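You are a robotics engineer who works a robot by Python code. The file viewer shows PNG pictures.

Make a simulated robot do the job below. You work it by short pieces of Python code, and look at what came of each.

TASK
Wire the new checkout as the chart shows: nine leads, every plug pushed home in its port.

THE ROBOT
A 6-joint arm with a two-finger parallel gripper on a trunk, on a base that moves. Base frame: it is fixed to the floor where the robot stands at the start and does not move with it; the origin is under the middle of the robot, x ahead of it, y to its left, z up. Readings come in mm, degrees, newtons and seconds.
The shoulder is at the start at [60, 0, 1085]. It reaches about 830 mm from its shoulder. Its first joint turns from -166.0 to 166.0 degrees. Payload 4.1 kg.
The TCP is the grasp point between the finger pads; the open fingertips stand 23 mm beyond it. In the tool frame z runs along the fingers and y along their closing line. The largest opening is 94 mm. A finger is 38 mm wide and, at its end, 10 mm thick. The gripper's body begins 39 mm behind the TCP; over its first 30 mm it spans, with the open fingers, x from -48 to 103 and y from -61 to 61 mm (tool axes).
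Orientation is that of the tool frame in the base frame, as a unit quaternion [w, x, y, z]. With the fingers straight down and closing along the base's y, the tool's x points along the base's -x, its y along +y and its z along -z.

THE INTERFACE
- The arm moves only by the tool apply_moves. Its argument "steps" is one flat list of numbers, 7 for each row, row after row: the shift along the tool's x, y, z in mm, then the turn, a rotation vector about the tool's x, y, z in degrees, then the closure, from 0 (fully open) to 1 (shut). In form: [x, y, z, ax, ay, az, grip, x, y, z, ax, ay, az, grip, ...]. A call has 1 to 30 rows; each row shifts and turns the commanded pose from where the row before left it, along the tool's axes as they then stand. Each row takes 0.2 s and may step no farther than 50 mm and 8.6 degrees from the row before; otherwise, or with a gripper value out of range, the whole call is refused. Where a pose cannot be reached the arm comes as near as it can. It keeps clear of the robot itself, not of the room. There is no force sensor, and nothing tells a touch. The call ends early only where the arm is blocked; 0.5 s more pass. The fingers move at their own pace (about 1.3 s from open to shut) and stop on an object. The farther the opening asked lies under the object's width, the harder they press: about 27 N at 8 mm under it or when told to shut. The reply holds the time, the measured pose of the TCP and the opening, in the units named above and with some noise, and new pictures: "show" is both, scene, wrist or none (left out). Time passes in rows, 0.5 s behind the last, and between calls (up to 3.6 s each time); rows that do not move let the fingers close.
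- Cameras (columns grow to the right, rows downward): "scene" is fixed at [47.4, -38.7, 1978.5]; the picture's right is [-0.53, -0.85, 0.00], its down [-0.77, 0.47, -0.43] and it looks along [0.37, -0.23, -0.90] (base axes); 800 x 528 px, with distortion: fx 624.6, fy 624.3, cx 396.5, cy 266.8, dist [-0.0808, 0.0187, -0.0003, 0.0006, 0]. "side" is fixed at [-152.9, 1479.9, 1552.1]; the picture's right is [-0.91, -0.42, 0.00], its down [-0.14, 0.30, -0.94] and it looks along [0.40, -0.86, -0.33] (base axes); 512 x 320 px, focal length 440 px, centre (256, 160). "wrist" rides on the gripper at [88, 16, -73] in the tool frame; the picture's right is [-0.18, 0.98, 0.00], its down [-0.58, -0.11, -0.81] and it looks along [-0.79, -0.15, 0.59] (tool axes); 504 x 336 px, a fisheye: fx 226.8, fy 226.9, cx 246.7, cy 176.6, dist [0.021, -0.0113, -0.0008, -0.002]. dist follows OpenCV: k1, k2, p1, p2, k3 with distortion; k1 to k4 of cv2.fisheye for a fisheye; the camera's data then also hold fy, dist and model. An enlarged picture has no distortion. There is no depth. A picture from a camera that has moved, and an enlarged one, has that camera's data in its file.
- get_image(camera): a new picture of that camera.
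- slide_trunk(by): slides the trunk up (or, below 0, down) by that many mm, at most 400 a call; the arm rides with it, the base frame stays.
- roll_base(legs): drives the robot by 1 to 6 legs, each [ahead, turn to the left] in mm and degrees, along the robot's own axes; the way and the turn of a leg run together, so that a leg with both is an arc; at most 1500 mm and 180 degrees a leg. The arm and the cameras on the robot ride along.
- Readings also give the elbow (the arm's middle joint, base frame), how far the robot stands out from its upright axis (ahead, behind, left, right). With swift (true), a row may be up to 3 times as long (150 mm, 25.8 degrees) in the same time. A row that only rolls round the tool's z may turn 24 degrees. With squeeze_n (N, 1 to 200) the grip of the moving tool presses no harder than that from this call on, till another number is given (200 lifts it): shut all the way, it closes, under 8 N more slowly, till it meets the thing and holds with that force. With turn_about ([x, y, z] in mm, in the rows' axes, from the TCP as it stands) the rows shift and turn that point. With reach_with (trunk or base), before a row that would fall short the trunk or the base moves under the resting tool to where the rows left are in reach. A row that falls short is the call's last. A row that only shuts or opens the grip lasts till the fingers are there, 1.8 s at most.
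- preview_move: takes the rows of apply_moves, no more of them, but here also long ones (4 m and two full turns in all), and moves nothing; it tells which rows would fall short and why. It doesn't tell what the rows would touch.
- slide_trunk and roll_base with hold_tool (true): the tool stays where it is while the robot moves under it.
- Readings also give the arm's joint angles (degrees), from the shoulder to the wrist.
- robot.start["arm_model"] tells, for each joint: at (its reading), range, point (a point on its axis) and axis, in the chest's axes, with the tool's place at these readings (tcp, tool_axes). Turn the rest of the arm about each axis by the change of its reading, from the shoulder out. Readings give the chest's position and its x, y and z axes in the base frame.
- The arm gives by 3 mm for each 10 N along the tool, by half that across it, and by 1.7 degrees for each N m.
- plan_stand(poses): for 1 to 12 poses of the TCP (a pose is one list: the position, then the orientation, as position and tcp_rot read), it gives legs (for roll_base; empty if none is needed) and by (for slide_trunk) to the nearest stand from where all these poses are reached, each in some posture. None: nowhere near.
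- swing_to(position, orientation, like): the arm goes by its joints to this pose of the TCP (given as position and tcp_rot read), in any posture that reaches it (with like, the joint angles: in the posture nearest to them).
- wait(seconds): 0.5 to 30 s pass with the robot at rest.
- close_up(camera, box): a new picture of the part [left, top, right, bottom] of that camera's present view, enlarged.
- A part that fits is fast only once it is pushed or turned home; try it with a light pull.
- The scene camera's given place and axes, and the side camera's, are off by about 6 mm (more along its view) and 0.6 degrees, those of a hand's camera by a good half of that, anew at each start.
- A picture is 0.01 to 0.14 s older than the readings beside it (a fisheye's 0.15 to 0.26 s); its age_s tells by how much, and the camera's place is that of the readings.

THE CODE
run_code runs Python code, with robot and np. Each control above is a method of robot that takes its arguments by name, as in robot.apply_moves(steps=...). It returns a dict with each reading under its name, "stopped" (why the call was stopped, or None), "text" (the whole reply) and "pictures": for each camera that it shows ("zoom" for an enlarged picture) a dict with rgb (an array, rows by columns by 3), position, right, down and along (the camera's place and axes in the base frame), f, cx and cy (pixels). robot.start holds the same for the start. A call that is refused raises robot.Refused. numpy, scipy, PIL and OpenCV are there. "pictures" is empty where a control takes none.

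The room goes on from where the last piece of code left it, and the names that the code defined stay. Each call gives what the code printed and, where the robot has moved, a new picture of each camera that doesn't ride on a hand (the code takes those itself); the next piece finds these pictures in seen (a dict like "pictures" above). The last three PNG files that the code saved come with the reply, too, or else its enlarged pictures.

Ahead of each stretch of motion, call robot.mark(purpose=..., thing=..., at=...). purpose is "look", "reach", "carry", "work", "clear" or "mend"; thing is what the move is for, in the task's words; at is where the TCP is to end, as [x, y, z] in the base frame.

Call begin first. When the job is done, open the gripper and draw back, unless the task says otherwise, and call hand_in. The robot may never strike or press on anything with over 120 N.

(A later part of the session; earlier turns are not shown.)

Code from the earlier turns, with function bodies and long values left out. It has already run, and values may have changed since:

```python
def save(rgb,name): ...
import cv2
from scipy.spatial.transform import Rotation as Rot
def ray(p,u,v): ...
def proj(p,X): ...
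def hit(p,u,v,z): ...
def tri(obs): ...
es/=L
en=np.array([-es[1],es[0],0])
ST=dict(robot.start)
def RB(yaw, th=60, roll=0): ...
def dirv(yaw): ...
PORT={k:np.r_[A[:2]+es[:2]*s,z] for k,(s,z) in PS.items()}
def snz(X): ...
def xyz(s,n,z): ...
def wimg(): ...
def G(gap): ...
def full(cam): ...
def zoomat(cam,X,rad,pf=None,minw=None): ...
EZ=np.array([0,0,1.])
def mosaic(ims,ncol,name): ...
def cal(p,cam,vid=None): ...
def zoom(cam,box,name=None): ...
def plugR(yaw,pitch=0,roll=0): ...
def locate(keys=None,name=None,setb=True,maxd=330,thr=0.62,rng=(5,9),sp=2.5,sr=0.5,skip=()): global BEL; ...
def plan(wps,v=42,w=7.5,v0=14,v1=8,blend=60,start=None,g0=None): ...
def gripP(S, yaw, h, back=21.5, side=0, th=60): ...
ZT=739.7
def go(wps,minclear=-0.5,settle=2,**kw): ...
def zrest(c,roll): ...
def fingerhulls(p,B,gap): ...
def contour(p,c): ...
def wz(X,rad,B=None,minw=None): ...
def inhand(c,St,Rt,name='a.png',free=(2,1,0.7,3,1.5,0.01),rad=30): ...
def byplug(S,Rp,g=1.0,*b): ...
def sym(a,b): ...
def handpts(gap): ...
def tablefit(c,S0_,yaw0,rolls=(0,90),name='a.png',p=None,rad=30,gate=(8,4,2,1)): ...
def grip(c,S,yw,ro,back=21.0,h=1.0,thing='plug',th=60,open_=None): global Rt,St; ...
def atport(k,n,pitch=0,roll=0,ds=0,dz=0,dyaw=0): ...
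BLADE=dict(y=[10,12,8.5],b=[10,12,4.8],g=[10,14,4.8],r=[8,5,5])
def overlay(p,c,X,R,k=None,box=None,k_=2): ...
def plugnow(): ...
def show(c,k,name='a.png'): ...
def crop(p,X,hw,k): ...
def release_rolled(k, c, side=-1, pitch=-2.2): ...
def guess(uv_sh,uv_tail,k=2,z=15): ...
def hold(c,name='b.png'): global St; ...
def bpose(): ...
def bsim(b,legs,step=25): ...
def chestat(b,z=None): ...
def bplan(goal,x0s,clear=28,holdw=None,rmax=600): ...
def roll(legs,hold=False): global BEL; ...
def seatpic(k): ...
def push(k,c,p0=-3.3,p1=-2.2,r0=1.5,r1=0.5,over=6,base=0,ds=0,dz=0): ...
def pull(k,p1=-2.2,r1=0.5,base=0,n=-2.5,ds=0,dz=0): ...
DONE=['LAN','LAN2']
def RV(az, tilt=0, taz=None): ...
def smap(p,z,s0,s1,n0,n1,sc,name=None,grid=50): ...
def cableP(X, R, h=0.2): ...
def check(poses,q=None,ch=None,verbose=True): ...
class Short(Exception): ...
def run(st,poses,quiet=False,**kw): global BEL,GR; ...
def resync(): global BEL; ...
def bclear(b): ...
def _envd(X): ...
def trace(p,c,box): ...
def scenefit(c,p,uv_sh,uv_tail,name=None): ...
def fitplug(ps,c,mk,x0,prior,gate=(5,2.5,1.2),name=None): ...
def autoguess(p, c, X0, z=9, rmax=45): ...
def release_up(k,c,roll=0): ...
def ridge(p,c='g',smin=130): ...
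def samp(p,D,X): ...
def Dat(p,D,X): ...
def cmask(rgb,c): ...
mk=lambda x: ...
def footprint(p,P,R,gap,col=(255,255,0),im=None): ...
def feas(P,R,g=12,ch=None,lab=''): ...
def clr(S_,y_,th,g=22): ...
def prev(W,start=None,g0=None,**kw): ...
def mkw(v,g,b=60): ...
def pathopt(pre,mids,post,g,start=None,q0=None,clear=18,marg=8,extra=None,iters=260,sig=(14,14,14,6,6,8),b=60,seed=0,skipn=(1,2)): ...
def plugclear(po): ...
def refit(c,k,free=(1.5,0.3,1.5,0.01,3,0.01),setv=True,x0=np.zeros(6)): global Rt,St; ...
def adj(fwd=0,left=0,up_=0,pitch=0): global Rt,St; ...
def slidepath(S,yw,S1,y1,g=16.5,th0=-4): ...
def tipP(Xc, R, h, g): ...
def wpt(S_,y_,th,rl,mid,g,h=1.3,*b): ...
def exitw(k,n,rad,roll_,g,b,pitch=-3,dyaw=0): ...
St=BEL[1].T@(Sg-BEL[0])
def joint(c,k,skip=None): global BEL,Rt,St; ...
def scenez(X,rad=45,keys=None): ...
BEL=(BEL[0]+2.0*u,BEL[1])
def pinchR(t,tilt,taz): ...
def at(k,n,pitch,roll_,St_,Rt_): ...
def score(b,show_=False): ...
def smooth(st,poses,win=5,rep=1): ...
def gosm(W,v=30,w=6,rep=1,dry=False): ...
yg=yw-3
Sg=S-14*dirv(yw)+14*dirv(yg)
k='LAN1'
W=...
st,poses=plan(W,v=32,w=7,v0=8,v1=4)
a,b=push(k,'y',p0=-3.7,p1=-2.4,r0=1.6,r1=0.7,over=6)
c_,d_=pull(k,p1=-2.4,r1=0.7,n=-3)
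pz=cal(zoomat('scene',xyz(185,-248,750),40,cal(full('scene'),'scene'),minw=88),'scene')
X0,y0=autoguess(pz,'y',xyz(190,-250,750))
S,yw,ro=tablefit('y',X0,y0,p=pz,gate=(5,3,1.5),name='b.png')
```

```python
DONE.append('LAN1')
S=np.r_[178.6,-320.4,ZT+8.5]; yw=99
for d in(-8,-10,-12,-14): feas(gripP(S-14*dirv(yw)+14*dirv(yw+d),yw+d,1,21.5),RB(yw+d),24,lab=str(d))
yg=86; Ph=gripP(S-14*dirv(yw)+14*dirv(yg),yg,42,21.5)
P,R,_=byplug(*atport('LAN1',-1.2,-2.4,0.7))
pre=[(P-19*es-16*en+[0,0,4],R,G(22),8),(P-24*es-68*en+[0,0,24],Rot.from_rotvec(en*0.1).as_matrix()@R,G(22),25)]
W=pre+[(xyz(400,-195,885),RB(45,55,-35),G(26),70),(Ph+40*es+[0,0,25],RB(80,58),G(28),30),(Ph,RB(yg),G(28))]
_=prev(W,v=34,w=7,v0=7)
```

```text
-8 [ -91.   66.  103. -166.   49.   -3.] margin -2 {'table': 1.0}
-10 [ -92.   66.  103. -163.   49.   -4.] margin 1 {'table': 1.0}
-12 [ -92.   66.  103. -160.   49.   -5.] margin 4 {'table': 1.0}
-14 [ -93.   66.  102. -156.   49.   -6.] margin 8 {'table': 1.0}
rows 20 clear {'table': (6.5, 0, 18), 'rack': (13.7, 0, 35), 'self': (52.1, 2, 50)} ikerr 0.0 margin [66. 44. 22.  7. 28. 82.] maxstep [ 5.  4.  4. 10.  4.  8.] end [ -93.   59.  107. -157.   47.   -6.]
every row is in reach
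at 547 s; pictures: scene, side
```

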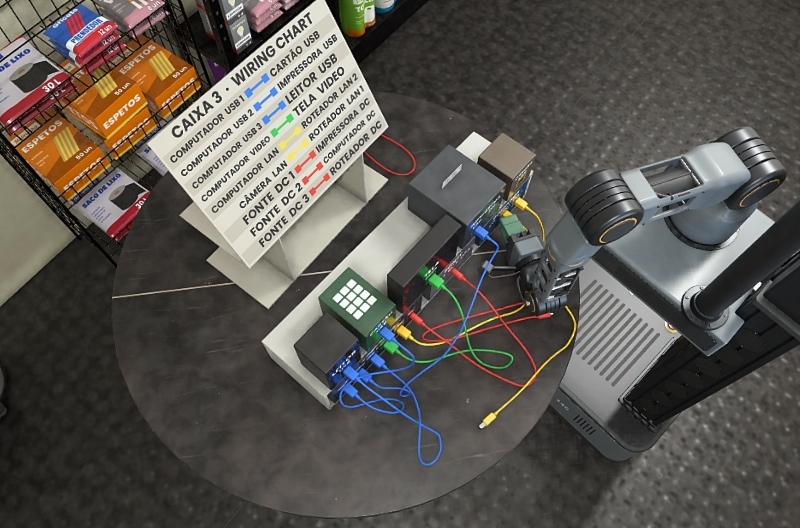

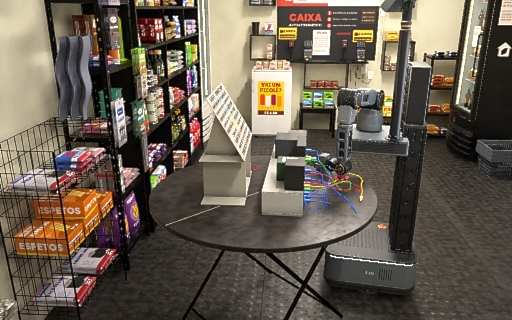

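```python
W[1]=(P-24*es-52*en+[0,0,24],Rot.from_rotvec(-es*np.radians(4)).as_matrix()@Rot.from_rotvec(en*0.1).as_matrix()@R,G(22),20)
W[2]=(xyz(420,-175,895),RB(42,52,-38),G(26),70)
robot.mark(purpose='clear',thing='let go of the plug in ROTEADOR LAN1',at=list(W[1][0]))
run(BEL,[(P,R,G(14)),(P,R,G(22))],quiet=True)
robot.mark(purpose='reach',thing='free plug of the yellow lead from LAN1',at=list(Ph))
go(W,v=34,w=7,v0=7,minclear=-1)
resync(); save(wimg()['rgb'],'w.png'); S,yw,ro=tablefit('y',S,yw,rad=36,rolls=(0,70,90,110)); print(snz(S),yw,ro)
```

```text
rows 20 clear {'table': (6.4, 0, 18), 'rack': (12.0, 0, 35)} ikerr 0.0 margin [68. 44. 21.  7. 28. 82.] maxstep [ 4.  6.  5. 10.  5.  8.] end [ -93.   59.  107. -157.   47.   -6.]
aim [ 179.54 -352.1   809.65] off [ 0.19 -4.39  2.01] rot 0.38 gap 27.1 q [ -92.6   58.   108.1 -157.8   47.1   -5.5] t 552.1
roll 0 [ 181.56 -319.11   95.72] err 0.38 202
roll 70 [ 182.07 -320.71   95.45] err 0.34 202
roll 90 [ 179.82 -320.59   98.43] err 0.11 273
roll 110 [ 181.17 -320.83   96.77] err 0.30 194
[ 180.76 -248.54  748.2 ] 98.43426151976541 90
at 552 s; pictures: scene, side, w.png, a.png
```

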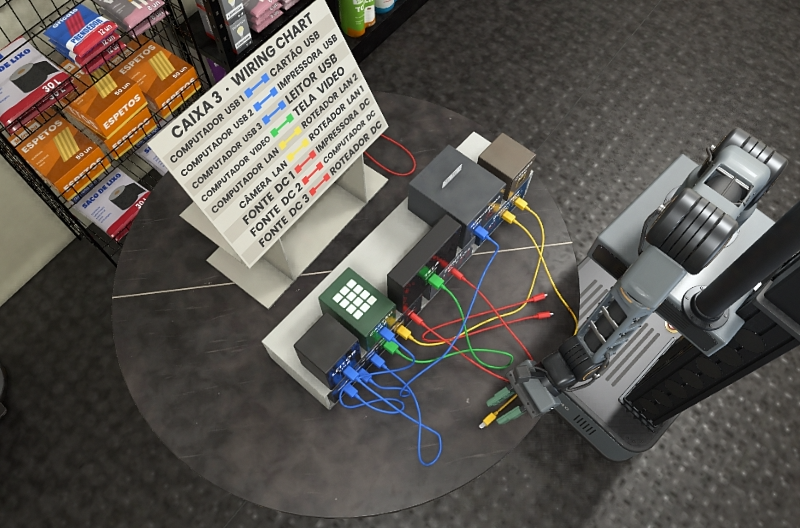

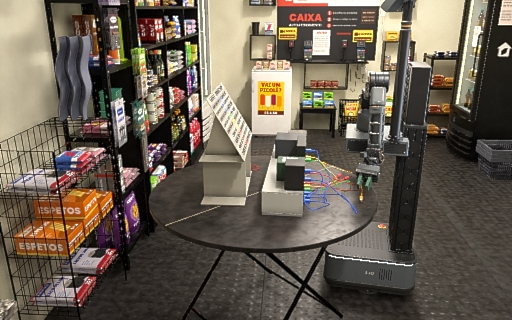

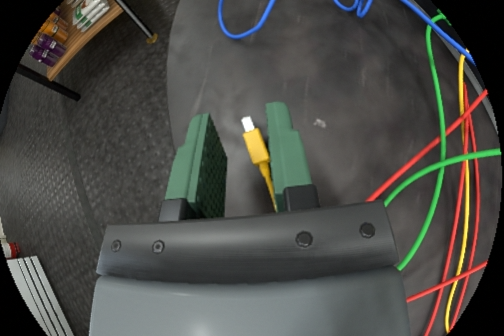

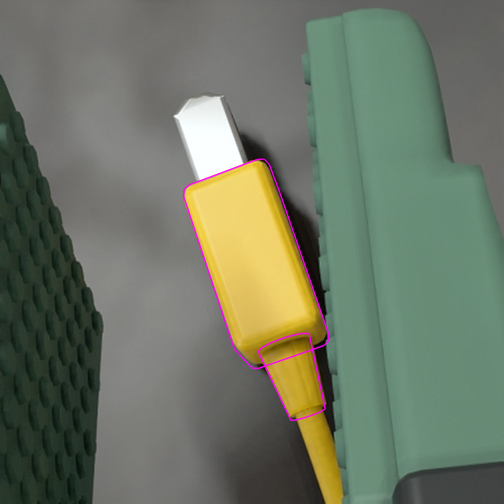

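```python
yg=yw-11.8; Sg=S-14*dirv(yw)+14*dirv(yg)
grip('y',Sg,yg,90,back=21.8,h=0.8,thing='free plug of the yellow lead from LAN1',open_=25)
hold('y'); St[1]=0; adj(0.3,0,-0.6,0.3); print(St)
assert ST['finger_gap']<12.5
k='CAMERA'
W=[(BEL[0]+[0,0,70]+10*es+5*en,RB(yg-6),1.0,30),
   byplug(xyz(430,-160,925),plugR(42,-6,50),1.0,70),
   byplug(*atport(k,-55,-2,10,dz=16,ds=-22,dyaw=0),1.0,22),
   byplug(*atport(k,-19,0,2))]
_=prev(W,v=32,w=7,v0=8,v1=4)
```

```text
rows 5 clear {'table': (0.8, 4, 0)} ikerr 0.0 margin [ 71.  52.  40.   5.  66. 167.] maxstep [0. 2. 1. 1. 0. 0.] end [ -92.   66.  103. -159.   49.   -5.]
aim [ 180.81 -352.63  768.45] off [1.29 2.03 1.74] rot 0.34 gap 24.8 q [ -92.1   65.6  102.4 -159.1   48.9   -5.3] t 553.6
aim [ 180.81 -352.63  768.45] off [0.81 2.08 0.69] rot 0.38 gap 12.0 q [ -92.1   65.8  102.2 -159.1   48.9   -5.3] t 554.4
in hand: fwd,left,up,yaw,pitch,roll [-0.49 -0.31 -0.1  -0.   -0.    0.  ] err 0.24 211 shoulder [ 31.72  -0.31 -20.36]
[-2.14  0.   38.21]
rows 20 clear {'table': (14.7, 0, 0), 'rack': (21.5, 19, 9), 'self': (23.4, 16, 51)} ikerr 0.0 margin [66. 55. 13.  7. 26. 88.] maxstep [ 4.  6.  4. 10.  4.  9.] end [-69.  57. 127. -87.  89. -84.]
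every row is in reach
at 554 s; pictures: scene, side, b.png
```

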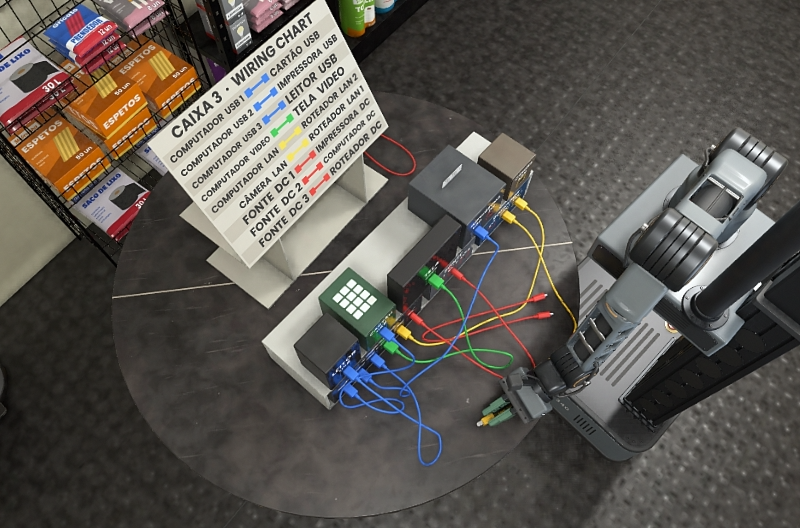

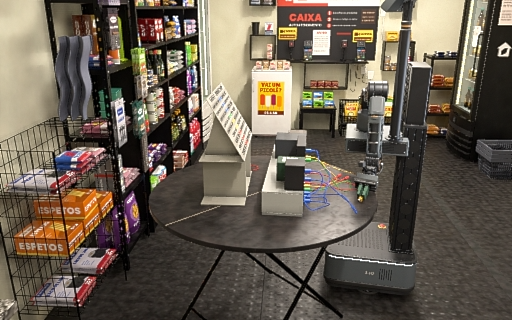

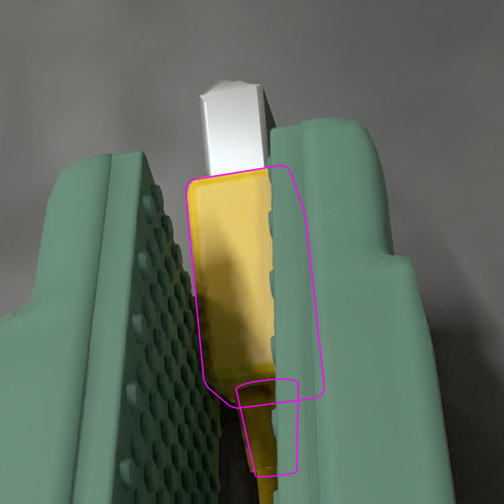

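```python
robot.mark(purpose='carry',thing='yellow plug to CAMERA LAN',at=list(W[-1][0]))
go(W,v=32,w=7,v0=8,v1=4)
joint('y',k); joint('y',k); show('y',k); save(zoom('scene',[440,160,640,370])['rgb'],'g.png')
```

```text
rows 20 clear {'table': (14.7, 0, 0), 'rack': (21.5, 19, 9), 'self': (23.4, 16, 51)} ikerr 0.0 margin [66. 55. 13.  7. 26. 88.] maxstep [ 4.  6.  4. 10.  4.  9.] end [-69.  57. 127. -87.  89. -84.]
aim [ 491.79 -644.37  881.78] off [2.65 2.24 0.89] rot 0.15 gap 12.0 q [-68.4  57.  126.9 -87.   88.8 -84.4] t 559.2
joint ['RDC', 'CAMERA'] hand s,n,z [-2.42  0.91  0.33] plug fwd,left,up,pitch [ 0.12 -0.26 -0.29 -0.95] 228 73 St [ 32.14  -0.26 -21.25]
joint ['RDC', 'CAMERA'] hand s,n,z [-0.06 -0.   -0.  ] plug fwd,left,up,pitch [ 0.02 -0.04 -0.05  0.02] 232 75 St [ 32.17  -0.3  -21.3 ]
shoulder from port s,n,z [ -2.14 -17.96   0.61] scene reg [[0.8, 2.4], [1.1, 2.3]]
at 559 s; pictures: scene, side, a.png, g.png
```

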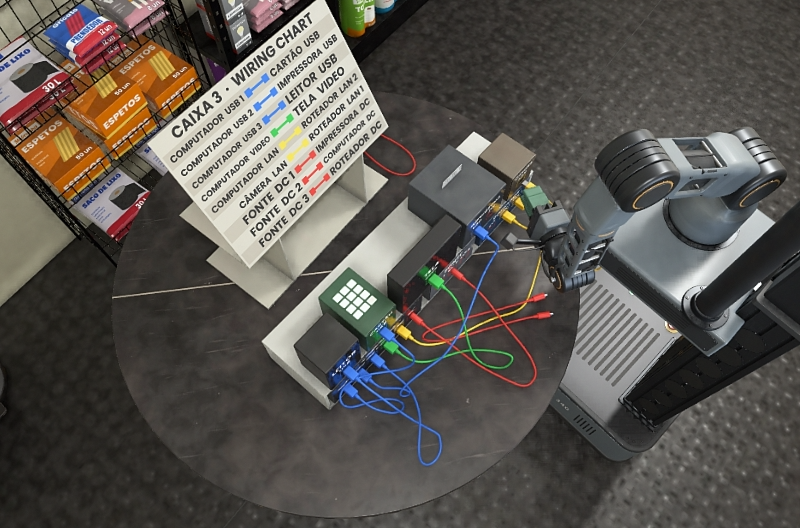

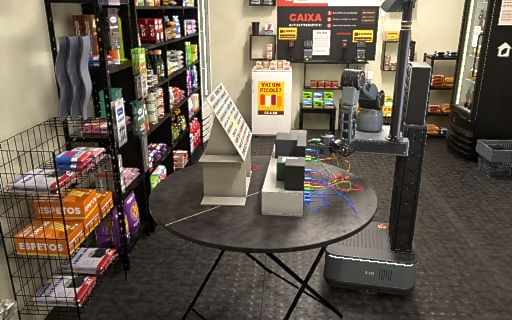

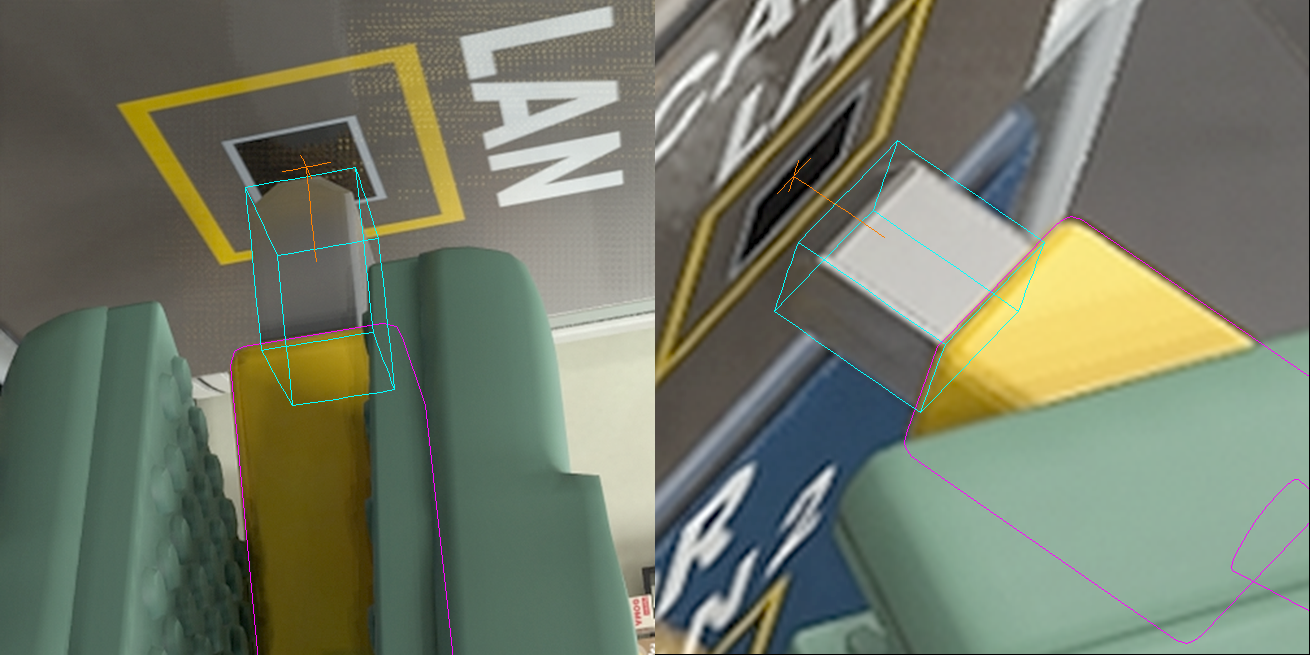

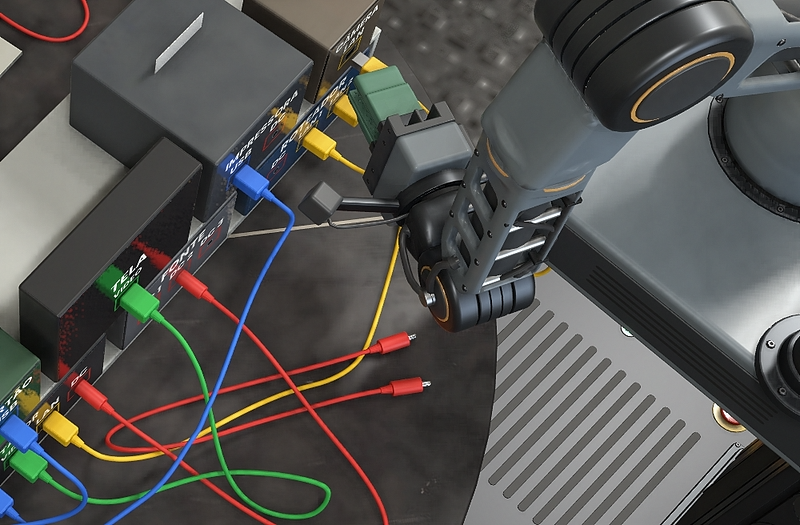

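```python
import inspect
print(DONE)
show('y','CAMERA')
```

```text
['LAN', 'LAN2', 'CDC', 'DC2', 'VIDEO', 'TELA', 'USB3', 'USB2', 'IUSB', 'USB1', 'CARTAO', 'LEITOR', 'LAN1']
shoulder from port s,n,z [ -2.14 -17.96   0.61] scene reg [[0.8, 2.4], [1.1, 2.3]]
at 559 s; pictures: a.png
```

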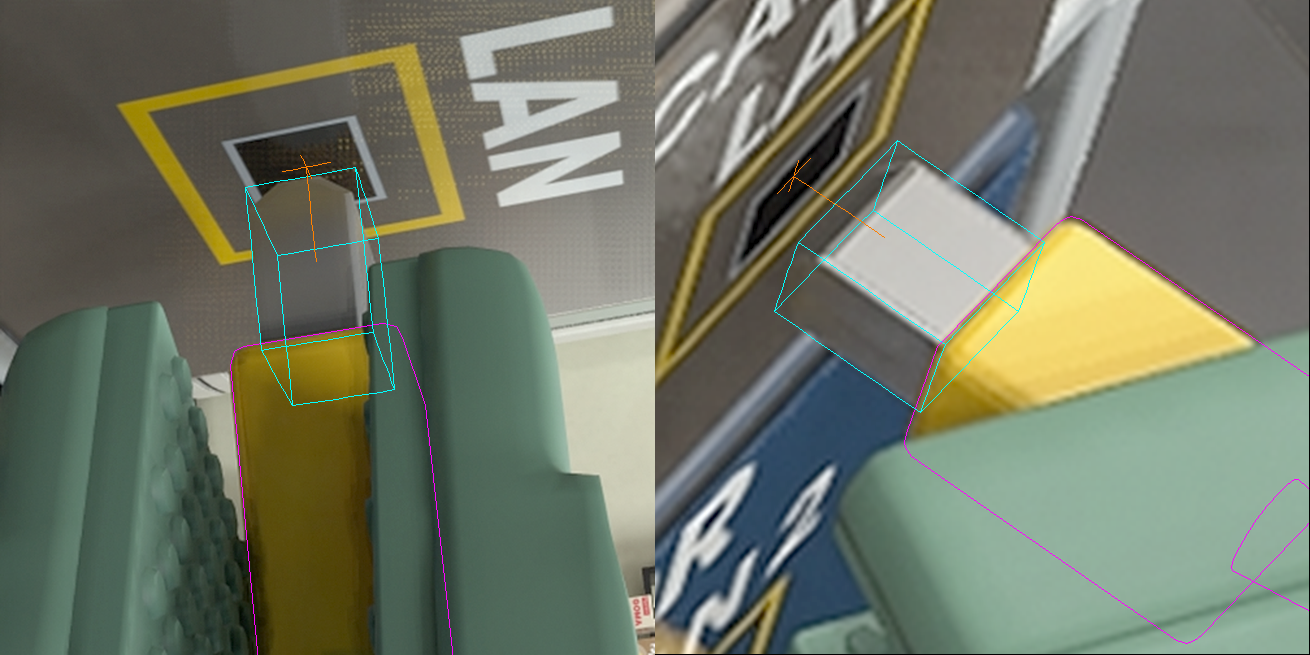

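```python
k='CAMERA'
a,b=push(k,'y',0,0,1.5,1.0,over=6); mosaic([a,b],2,'a.png')
```

```text
rows 8 clear {'rack': (-3.0, 7, 9), 'self': (30.1, 0, 55)} ikerr 0.0 margin [96. 60. 20. 72. 25. 86.] maxstep [1. 0. 0. 1. 0. 0.] end [-65.  58. 125. -92.  90. -86.]
aim [ 515.18 -637.01  881.1 ] off [-4.34 -2.28  1.13] rot 0.57 gap 12.0 q [-65.   57.4 125.5 -90.6  89.3 -86.2] t 561.5
lag s,n,z -1.01707356425505 -7.11835670129567 1.2974851032515744
at 562 s; pictures: scene, side, a.png
```

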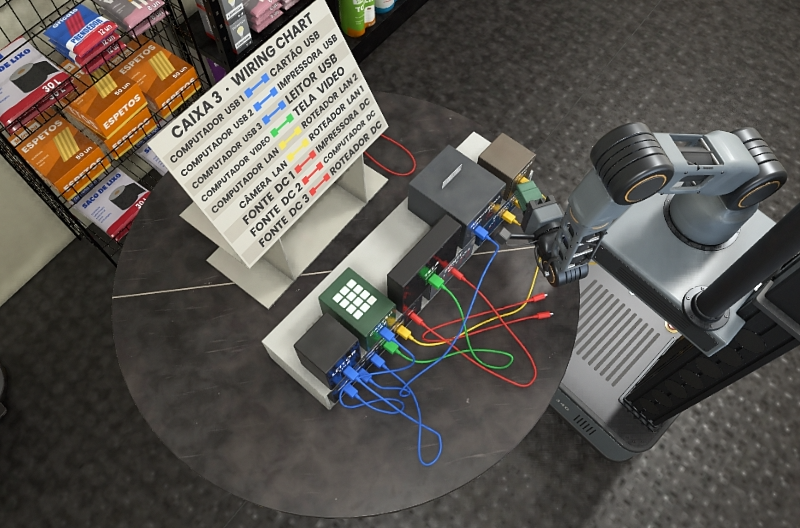

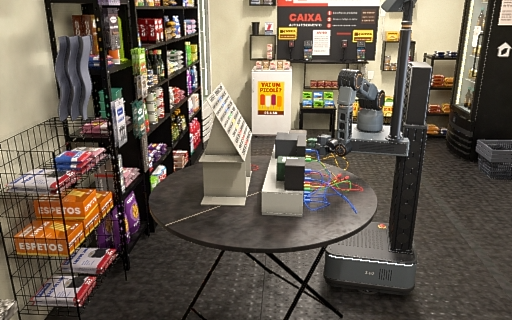

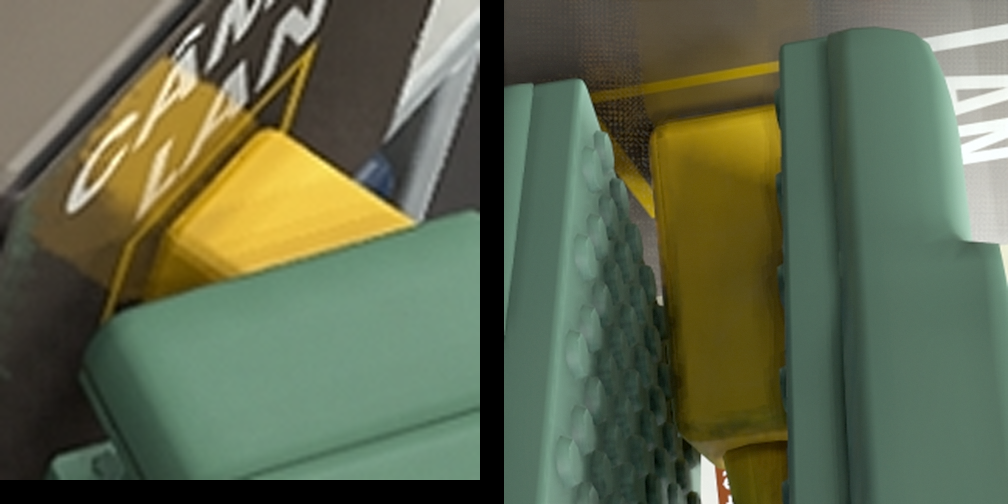

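```python
a,b=pull(k,0,1.0,n=-3); mosaic([a,b],2,'a.png')
```

```text
rows 4 clear {'rack': (-0.4, 0, 9), 'self': (34.9, 3, 56)} ikerr 0.0 margin [98. 60. 21. 73. 25. 86.] maxstep [0. 0. 0. 0. 0. 0.] end [-66.  58. 126. -90.  89. -86.]
aim [ 506.61 -639.77  881.1 ] off [ 3.85 -0.09  1.12] rot 0.48 gap 12.0 q [-65.4  57.3 126.4 -91.3  89.5 -85.2] t 562.8
came back by 1.2215141091923205
at 563 s; pictures: scene, side, a.png
```

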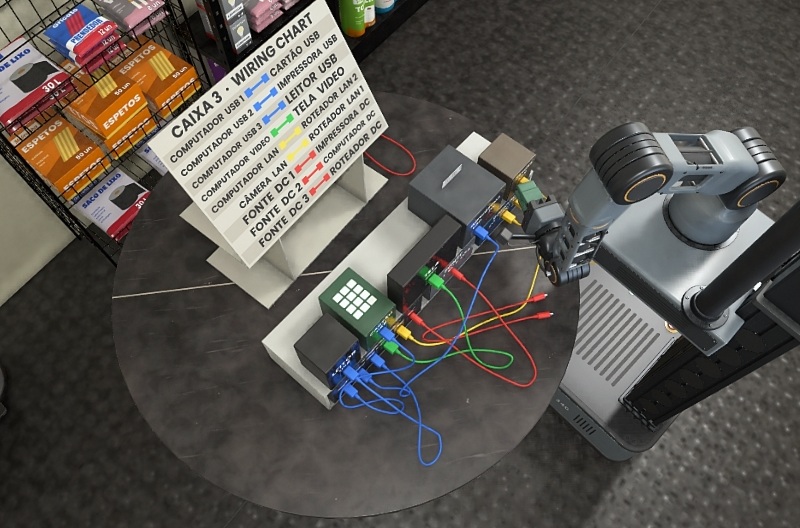

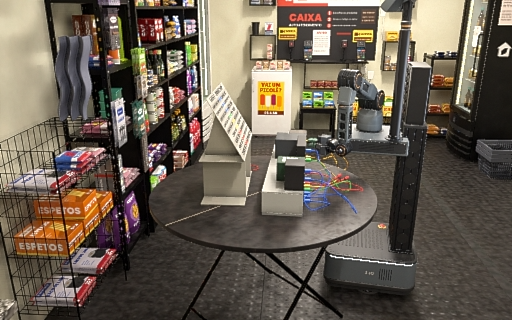

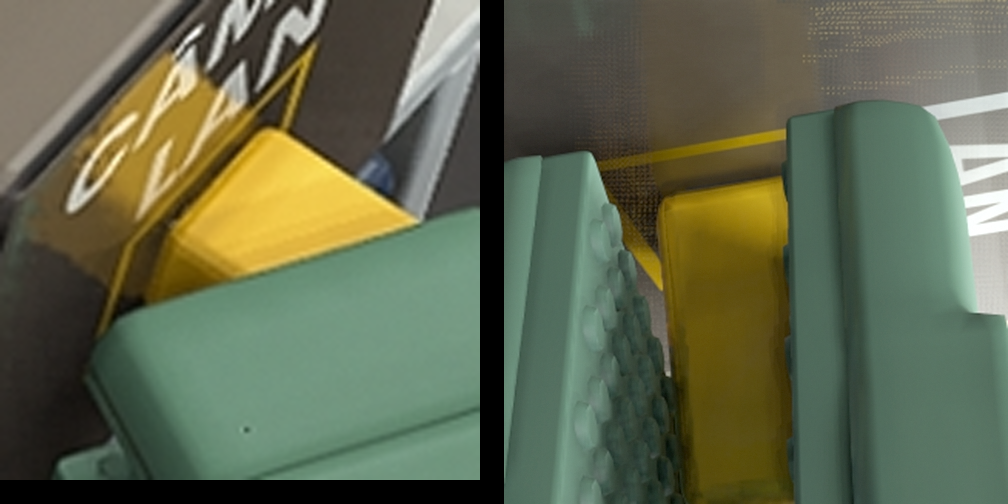

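```python
DONE.append('CAMERA')
p=robot.close_up(camera='scene',box=[370,170,610,400])['pictures']['zoom']
save(p['rgb'],'a.png')
p=robot.close_up(camera='side',box=[280,120,400,220])['pictures']['zoom']
save(p['rgb'],'b.png')
save(wimg()['rgb'],'c.png')
```

```text
at 563 s; pictures: a.png, b.png, c.png
```

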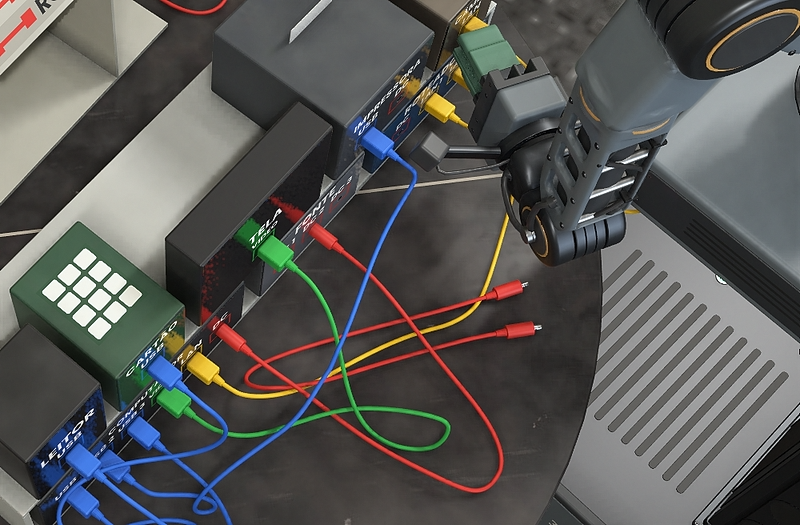

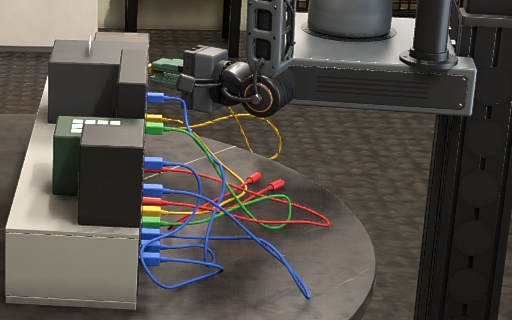

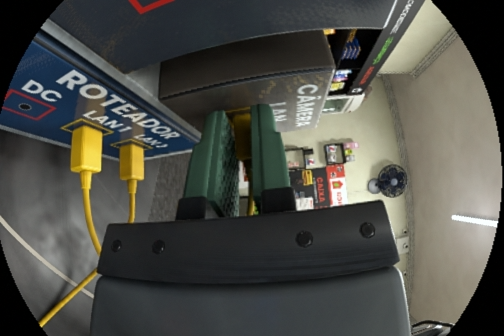

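```python
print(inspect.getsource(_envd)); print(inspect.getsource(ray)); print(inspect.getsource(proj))
pa=cal(zoom('scene',[370,170,610,400]),'scene'); pb=cal(zoom('side',[280,120,400,220]),'side')
print(pa['rgb'].shape,pb['rgb'].shape)
for k_ in ['IUSB','TELA','DC2','CDC','LAN','CARTAO','LEITOR']:
    X=PORT[k_]-15*en; print(k_,proj(pa,X[None]),proj(pb,X[None]))
def poly3(pa,A,pb,B,zr=(738,900)):
    B=np.array(B,float); t=np.r_[0,np.cumsum(np.linalg.norm(np.diff(B,axis=0),axis=1))]; tt=np.linspace(0,t[-1],400); Bd=np.c_[np.interp(tt,t,B[:,0]),np.interp(tt,t,B[:,1])]
    zs=np.arange(*zr,1.0); C=[];XX=[]
    for u,v in A:
        o,d=ray(pa,u,v); X=o+((zs-o[2])/d[2])[:,None]*d; uv=proj(pb,X); C.append(np.linalg.norm(uv[:,None]-Bd[None],axis=2).min(1)); XX.append(X)
    C=np.array(C); XX=np.array(XX); acc=C[0]**2; bk=[]
    for i in range(1,len(A)):
        T=acc[None,:]+0.02*(zs[:,None]-zs[None,:])**2; j=T.argmin(1); bk.append(j); acc=T.min(1)+C[i]**2
    j=acc.argmin(); out=[j]
    for b_ in bk[::-1]: j=b_[j]; out.append(j)
    out=out[::-1]; return np.array([XX[i,j] for i,j in enumerate(out)]),[C[i,j] for i,j in enumerate(out)]
CAB={}
for nm,A,B in [('blue',[(378,143),(398,160),(413,175),(408,192),(390,228),(370,275),(355,315),(340,348),(320,383),(300,412),(275,435),(240,460),(215,482),(198,505)],[(155,97),(175,98),(187,108),(189,130),(200,145),(218,162),(222,175),(215,200),(211,230),(208,255),(205,263)]),
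 ('green',[(275,250),(300,272),(322,295),(334,330),(342,365),(352,405),(375,435),(410,450),(440,443),(449,427),(430,414),(390,408),(350,411),(300,423),(260,435),(215,436),(190,418)],[(155,128),(175,130),(192,135),(205,155),(220,180),(235,205),(260,222),(280,227),(290,215),(289,198),(270,198),(245,207),(220,218),(190,224),(160,222)]),
 ('red',[(322,236),(350,258),(380,283),(410,320),(440,362),(470,402),(495,440),(501,470),(485,490),(450,484),(410,462),(360,435),(310,397),(270,368),(240,345)],[(150,163),(170,163),(200,165),(235,175),(270,190),(300,205),(329,222),(300,225),(250,218),(200,207),(160,202),(145,202)])]:
    X,e=poly3(pa,A,pb,B); CAB[nm]=X; print(nm,[np.round(snz(x)).astype(int).tolist() for x in X],np.round(e))
```

```text
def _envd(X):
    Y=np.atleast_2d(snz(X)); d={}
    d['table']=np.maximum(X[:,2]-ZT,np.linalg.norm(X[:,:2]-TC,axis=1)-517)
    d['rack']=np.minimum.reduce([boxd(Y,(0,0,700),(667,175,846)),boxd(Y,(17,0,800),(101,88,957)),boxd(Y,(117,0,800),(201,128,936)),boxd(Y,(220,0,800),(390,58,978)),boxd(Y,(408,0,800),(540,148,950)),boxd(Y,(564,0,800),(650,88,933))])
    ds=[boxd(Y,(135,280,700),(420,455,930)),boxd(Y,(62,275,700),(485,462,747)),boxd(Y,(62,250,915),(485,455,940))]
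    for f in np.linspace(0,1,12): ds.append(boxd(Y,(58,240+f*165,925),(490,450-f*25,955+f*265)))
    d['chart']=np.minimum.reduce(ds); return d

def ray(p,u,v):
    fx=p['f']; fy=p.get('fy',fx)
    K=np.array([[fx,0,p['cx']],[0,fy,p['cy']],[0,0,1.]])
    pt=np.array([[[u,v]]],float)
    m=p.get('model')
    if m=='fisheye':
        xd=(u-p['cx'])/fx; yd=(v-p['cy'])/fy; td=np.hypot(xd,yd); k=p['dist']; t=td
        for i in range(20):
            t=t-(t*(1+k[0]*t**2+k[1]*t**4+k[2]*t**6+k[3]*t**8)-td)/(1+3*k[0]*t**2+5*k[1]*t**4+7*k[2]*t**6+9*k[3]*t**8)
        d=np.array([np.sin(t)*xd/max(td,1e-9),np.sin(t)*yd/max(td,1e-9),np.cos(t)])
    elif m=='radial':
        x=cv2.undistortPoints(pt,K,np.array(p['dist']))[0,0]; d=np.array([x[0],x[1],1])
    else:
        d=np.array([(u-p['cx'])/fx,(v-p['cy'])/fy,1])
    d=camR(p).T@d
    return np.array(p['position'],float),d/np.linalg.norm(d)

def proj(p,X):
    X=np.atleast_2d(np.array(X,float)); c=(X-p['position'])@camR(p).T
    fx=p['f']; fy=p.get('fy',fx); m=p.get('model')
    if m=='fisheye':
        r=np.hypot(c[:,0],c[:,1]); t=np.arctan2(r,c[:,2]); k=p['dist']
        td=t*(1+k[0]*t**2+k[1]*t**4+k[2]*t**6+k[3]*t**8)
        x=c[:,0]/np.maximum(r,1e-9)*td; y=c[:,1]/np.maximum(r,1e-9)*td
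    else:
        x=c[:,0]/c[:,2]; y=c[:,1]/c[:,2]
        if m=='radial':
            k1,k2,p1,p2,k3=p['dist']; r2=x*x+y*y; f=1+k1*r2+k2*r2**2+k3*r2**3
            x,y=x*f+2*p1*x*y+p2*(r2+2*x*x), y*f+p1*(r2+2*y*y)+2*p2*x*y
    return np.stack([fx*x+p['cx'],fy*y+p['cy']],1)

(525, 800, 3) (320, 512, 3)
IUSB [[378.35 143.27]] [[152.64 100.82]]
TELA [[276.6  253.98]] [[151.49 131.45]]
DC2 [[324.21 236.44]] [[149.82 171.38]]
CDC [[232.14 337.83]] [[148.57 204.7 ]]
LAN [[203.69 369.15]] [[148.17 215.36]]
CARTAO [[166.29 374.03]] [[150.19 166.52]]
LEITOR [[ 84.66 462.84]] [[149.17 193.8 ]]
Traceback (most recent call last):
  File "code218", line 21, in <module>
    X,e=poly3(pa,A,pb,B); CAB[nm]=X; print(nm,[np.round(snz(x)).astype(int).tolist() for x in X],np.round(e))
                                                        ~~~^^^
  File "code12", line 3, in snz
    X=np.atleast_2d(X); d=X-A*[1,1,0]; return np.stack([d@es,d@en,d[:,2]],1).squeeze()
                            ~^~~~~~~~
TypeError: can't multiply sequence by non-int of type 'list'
at 563 s; pictures: 2240_zoom.png, 2241_zoom.png
```

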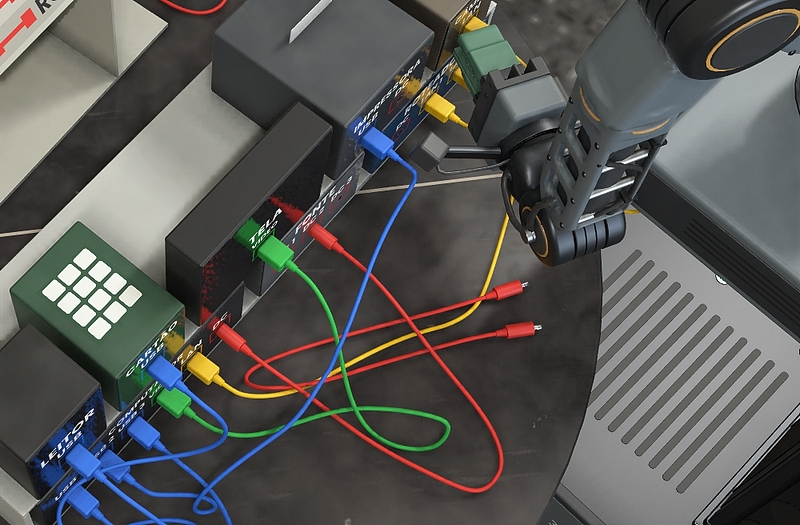

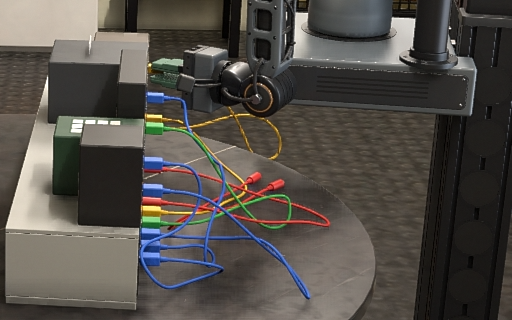

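```python
import linecache,re
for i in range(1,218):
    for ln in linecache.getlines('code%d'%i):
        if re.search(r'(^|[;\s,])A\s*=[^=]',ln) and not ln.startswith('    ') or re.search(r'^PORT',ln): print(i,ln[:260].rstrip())
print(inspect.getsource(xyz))
print({k_:(round(v@es,3),round(v@en,3),round(v[2],2)) for k_,v in PORT.items()})
import types
for n_,f in list(globals().items()):
    if isinstance(f,types.FunctionType):
        names=set(f.__code__.co_names)
        for c_ in f.__code__.co_consts:
            if isinstance(c_,types.CodeType): names|=set(c_.co_names)
        u=names&{'A','B','X','e','nm','f','p','pa','pb','CAB','i','ln','u','re','types','a','b'}
        if u: print(n_,u)
```

```text
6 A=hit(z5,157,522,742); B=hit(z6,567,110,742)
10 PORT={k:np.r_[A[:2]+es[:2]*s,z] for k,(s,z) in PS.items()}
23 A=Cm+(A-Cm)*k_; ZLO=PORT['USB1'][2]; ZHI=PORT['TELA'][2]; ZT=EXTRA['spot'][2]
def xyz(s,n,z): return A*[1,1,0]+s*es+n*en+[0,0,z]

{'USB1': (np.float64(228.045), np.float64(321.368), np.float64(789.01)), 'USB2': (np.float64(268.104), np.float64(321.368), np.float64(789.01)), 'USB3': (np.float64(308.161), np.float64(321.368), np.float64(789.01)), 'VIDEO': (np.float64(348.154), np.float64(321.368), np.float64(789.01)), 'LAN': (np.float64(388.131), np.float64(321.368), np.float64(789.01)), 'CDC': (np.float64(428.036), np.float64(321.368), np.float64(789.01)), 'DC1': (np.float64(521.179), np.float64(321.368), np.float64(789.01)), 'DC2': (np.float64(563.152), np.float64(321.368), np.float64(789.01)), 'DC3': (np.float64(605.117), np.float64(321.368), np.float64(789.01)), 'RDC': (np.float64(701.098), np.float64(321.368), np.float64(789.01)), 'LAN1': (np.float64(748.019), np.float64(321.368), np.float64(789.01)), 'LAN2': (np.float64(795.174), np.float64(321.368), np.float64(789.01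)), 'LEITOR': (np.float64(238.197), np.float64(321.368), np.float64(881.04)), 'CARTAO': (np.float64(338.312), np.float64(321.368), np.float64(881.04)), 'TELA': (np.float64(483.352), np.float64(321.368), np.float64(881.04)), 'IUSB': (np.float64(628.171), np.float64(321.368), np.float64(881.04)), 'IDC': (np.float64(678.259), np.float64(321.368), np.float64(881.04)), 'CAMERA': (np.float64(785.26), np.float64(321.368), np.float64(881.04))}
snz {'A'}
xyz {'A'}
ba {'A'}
at 563 s; pictures: none, as the robot has not moved
```

```python
A=179.55*es+321.368*en+ZT*EZ; print(snz(PORT['DC1']),snz(PORT['CAMERA']),snz(plugnow()[0]))
def cables(spec):
    for nm,a_,b_ in spec:
        X,e=poly3(pa,a_,pb,np.array(b_)+[-2,3]); CAB[nm]=X; print(nm,[np.round(snz(x)).astype(int).tolist() for x in X],np.round(e))
cables([('blue',[(378,143),(398,160),(413,175),(408,192),(390,228),(370,275),(355,315),(340,348),(320,383),(300,412),(275,435),(240,460),(215,482),(198,505)],[(155,97),(175,98),(187,108),(189,130),(200,145),(218,162),(222,175),(215,200),(211,230),(208,255),(205,263)]),
 ('green',[(275,250),(300,272),(322,295),(334,330),(342,365),(352,405),(375,435),(410,450),(440,443),(449,427),(430,414),(390,408),(350,411),(300,423),(260,435),(215,436),(190,418)],[(155,128),(175,130),(192,135),(205,155),(220,180),(235,205),(260,222),(280,227),(290,215),(289,198),(270,198),(245,207),(220,218),(190,224),(160,222)]),
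 ('red',[(322,236),(350,258),(380,283),(410,320),(440,362),(470,402),(495,440),(501,470),(485,490),(450,484),(410,462),(360,435),(310,397),(270,368),(240,345)],[(150,168),(170,168),(200,168),(235,175),(270,190),(300,205),(329,222),(300,225),(250,218),(200,207),(160,202),(145,202)])])
for u_,v_ in [((523,288),(259,176)),((533,329),(284,185)),((496,294),(249,183)),((505,333),(272,190))]:
    X,e=tri([(pa,*u_),(pb,u_[0]*0+v_[0]-2,v_[1]+3)]); print(snz(X),e, snz(hit(pa,*u_,ZT+6.5)))
p=robot.close_up(camera='side',box=[305,140,385,193])['pictures']['zoom']
save(cv2.resize(p['rgb'],None,fx=2,fy=2,interpolation=cv2.INTER_CUBIC),'b.png')
```

```text
[341.63   0.   789.01] [605.71   0.   881.04] [605.71  -3.   881.04]
blue [[448, -15, 883], [446, -39, 883], [446, -57, 875], [431, -63, 872], [401, -69, 854], [357, -82, 844], [318, -95, 843], [285, -104, 845], [249, -111, 844], [217, -114, 845], [187, -111, 845], [152, -102, 843], [124, -98, 841], [102, -99, 834]] [0. 0. 0. 1. 1. 0. 0. 0. 0. 2. 2. 0. 1. 1.]
green [[305, -12, 883], [304, -41, 880], [302, -67, 874], [294, -90, 847], [283, -111, 817], [271, -136, 785], [260, -170, 792], [268, -201, 795], [295, -217, 781], [313, -214, 779], [312, -194, 778], [295, -163, 774], [269, -137, 772], [230, -110, 776], [195, -92, 785], [167, -64, 792], [165, -36, 793]] [4. 0. 1. 0. 0. 2. 0. 1. 2. 0. 0. 0. 0. 0. 0. 0. 0.]
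red [[382, -13, 790], [381, -48, 792], [377, -85, 795], [367, -128, 792], [357, -171, 780], [350, -213, 764], [342, -251, 749], [324, -271, 743], [298, -271, 749], [280, -244, 753], [272, -205, 757], [259, -157, 767], [254, -102, 779], [250, -59, 786], [248, -25, 789]] [0. 0. 0. 0. 1. 0. 1. 0. 0. 0. 0. 0. 0. 0. 0.]
[ 484.03 -184.    745.98] [0.3, 0.3] [ 483.99 -183.72  746.2 ]
[ 455.71 -218.18  744.04] [3.2, 3.2] [ 455.35 -215.11  746.2 ]
[ 464.32 -167.59  740.98] [0.4, 0.4] [ 461.9  -167.73  746.2 ]
[ 435.96 -199.4   742.34] [2.3, 2.3] [ 434.66 -197.38  746.2 ]
at 563 s; pictures: b.png
```

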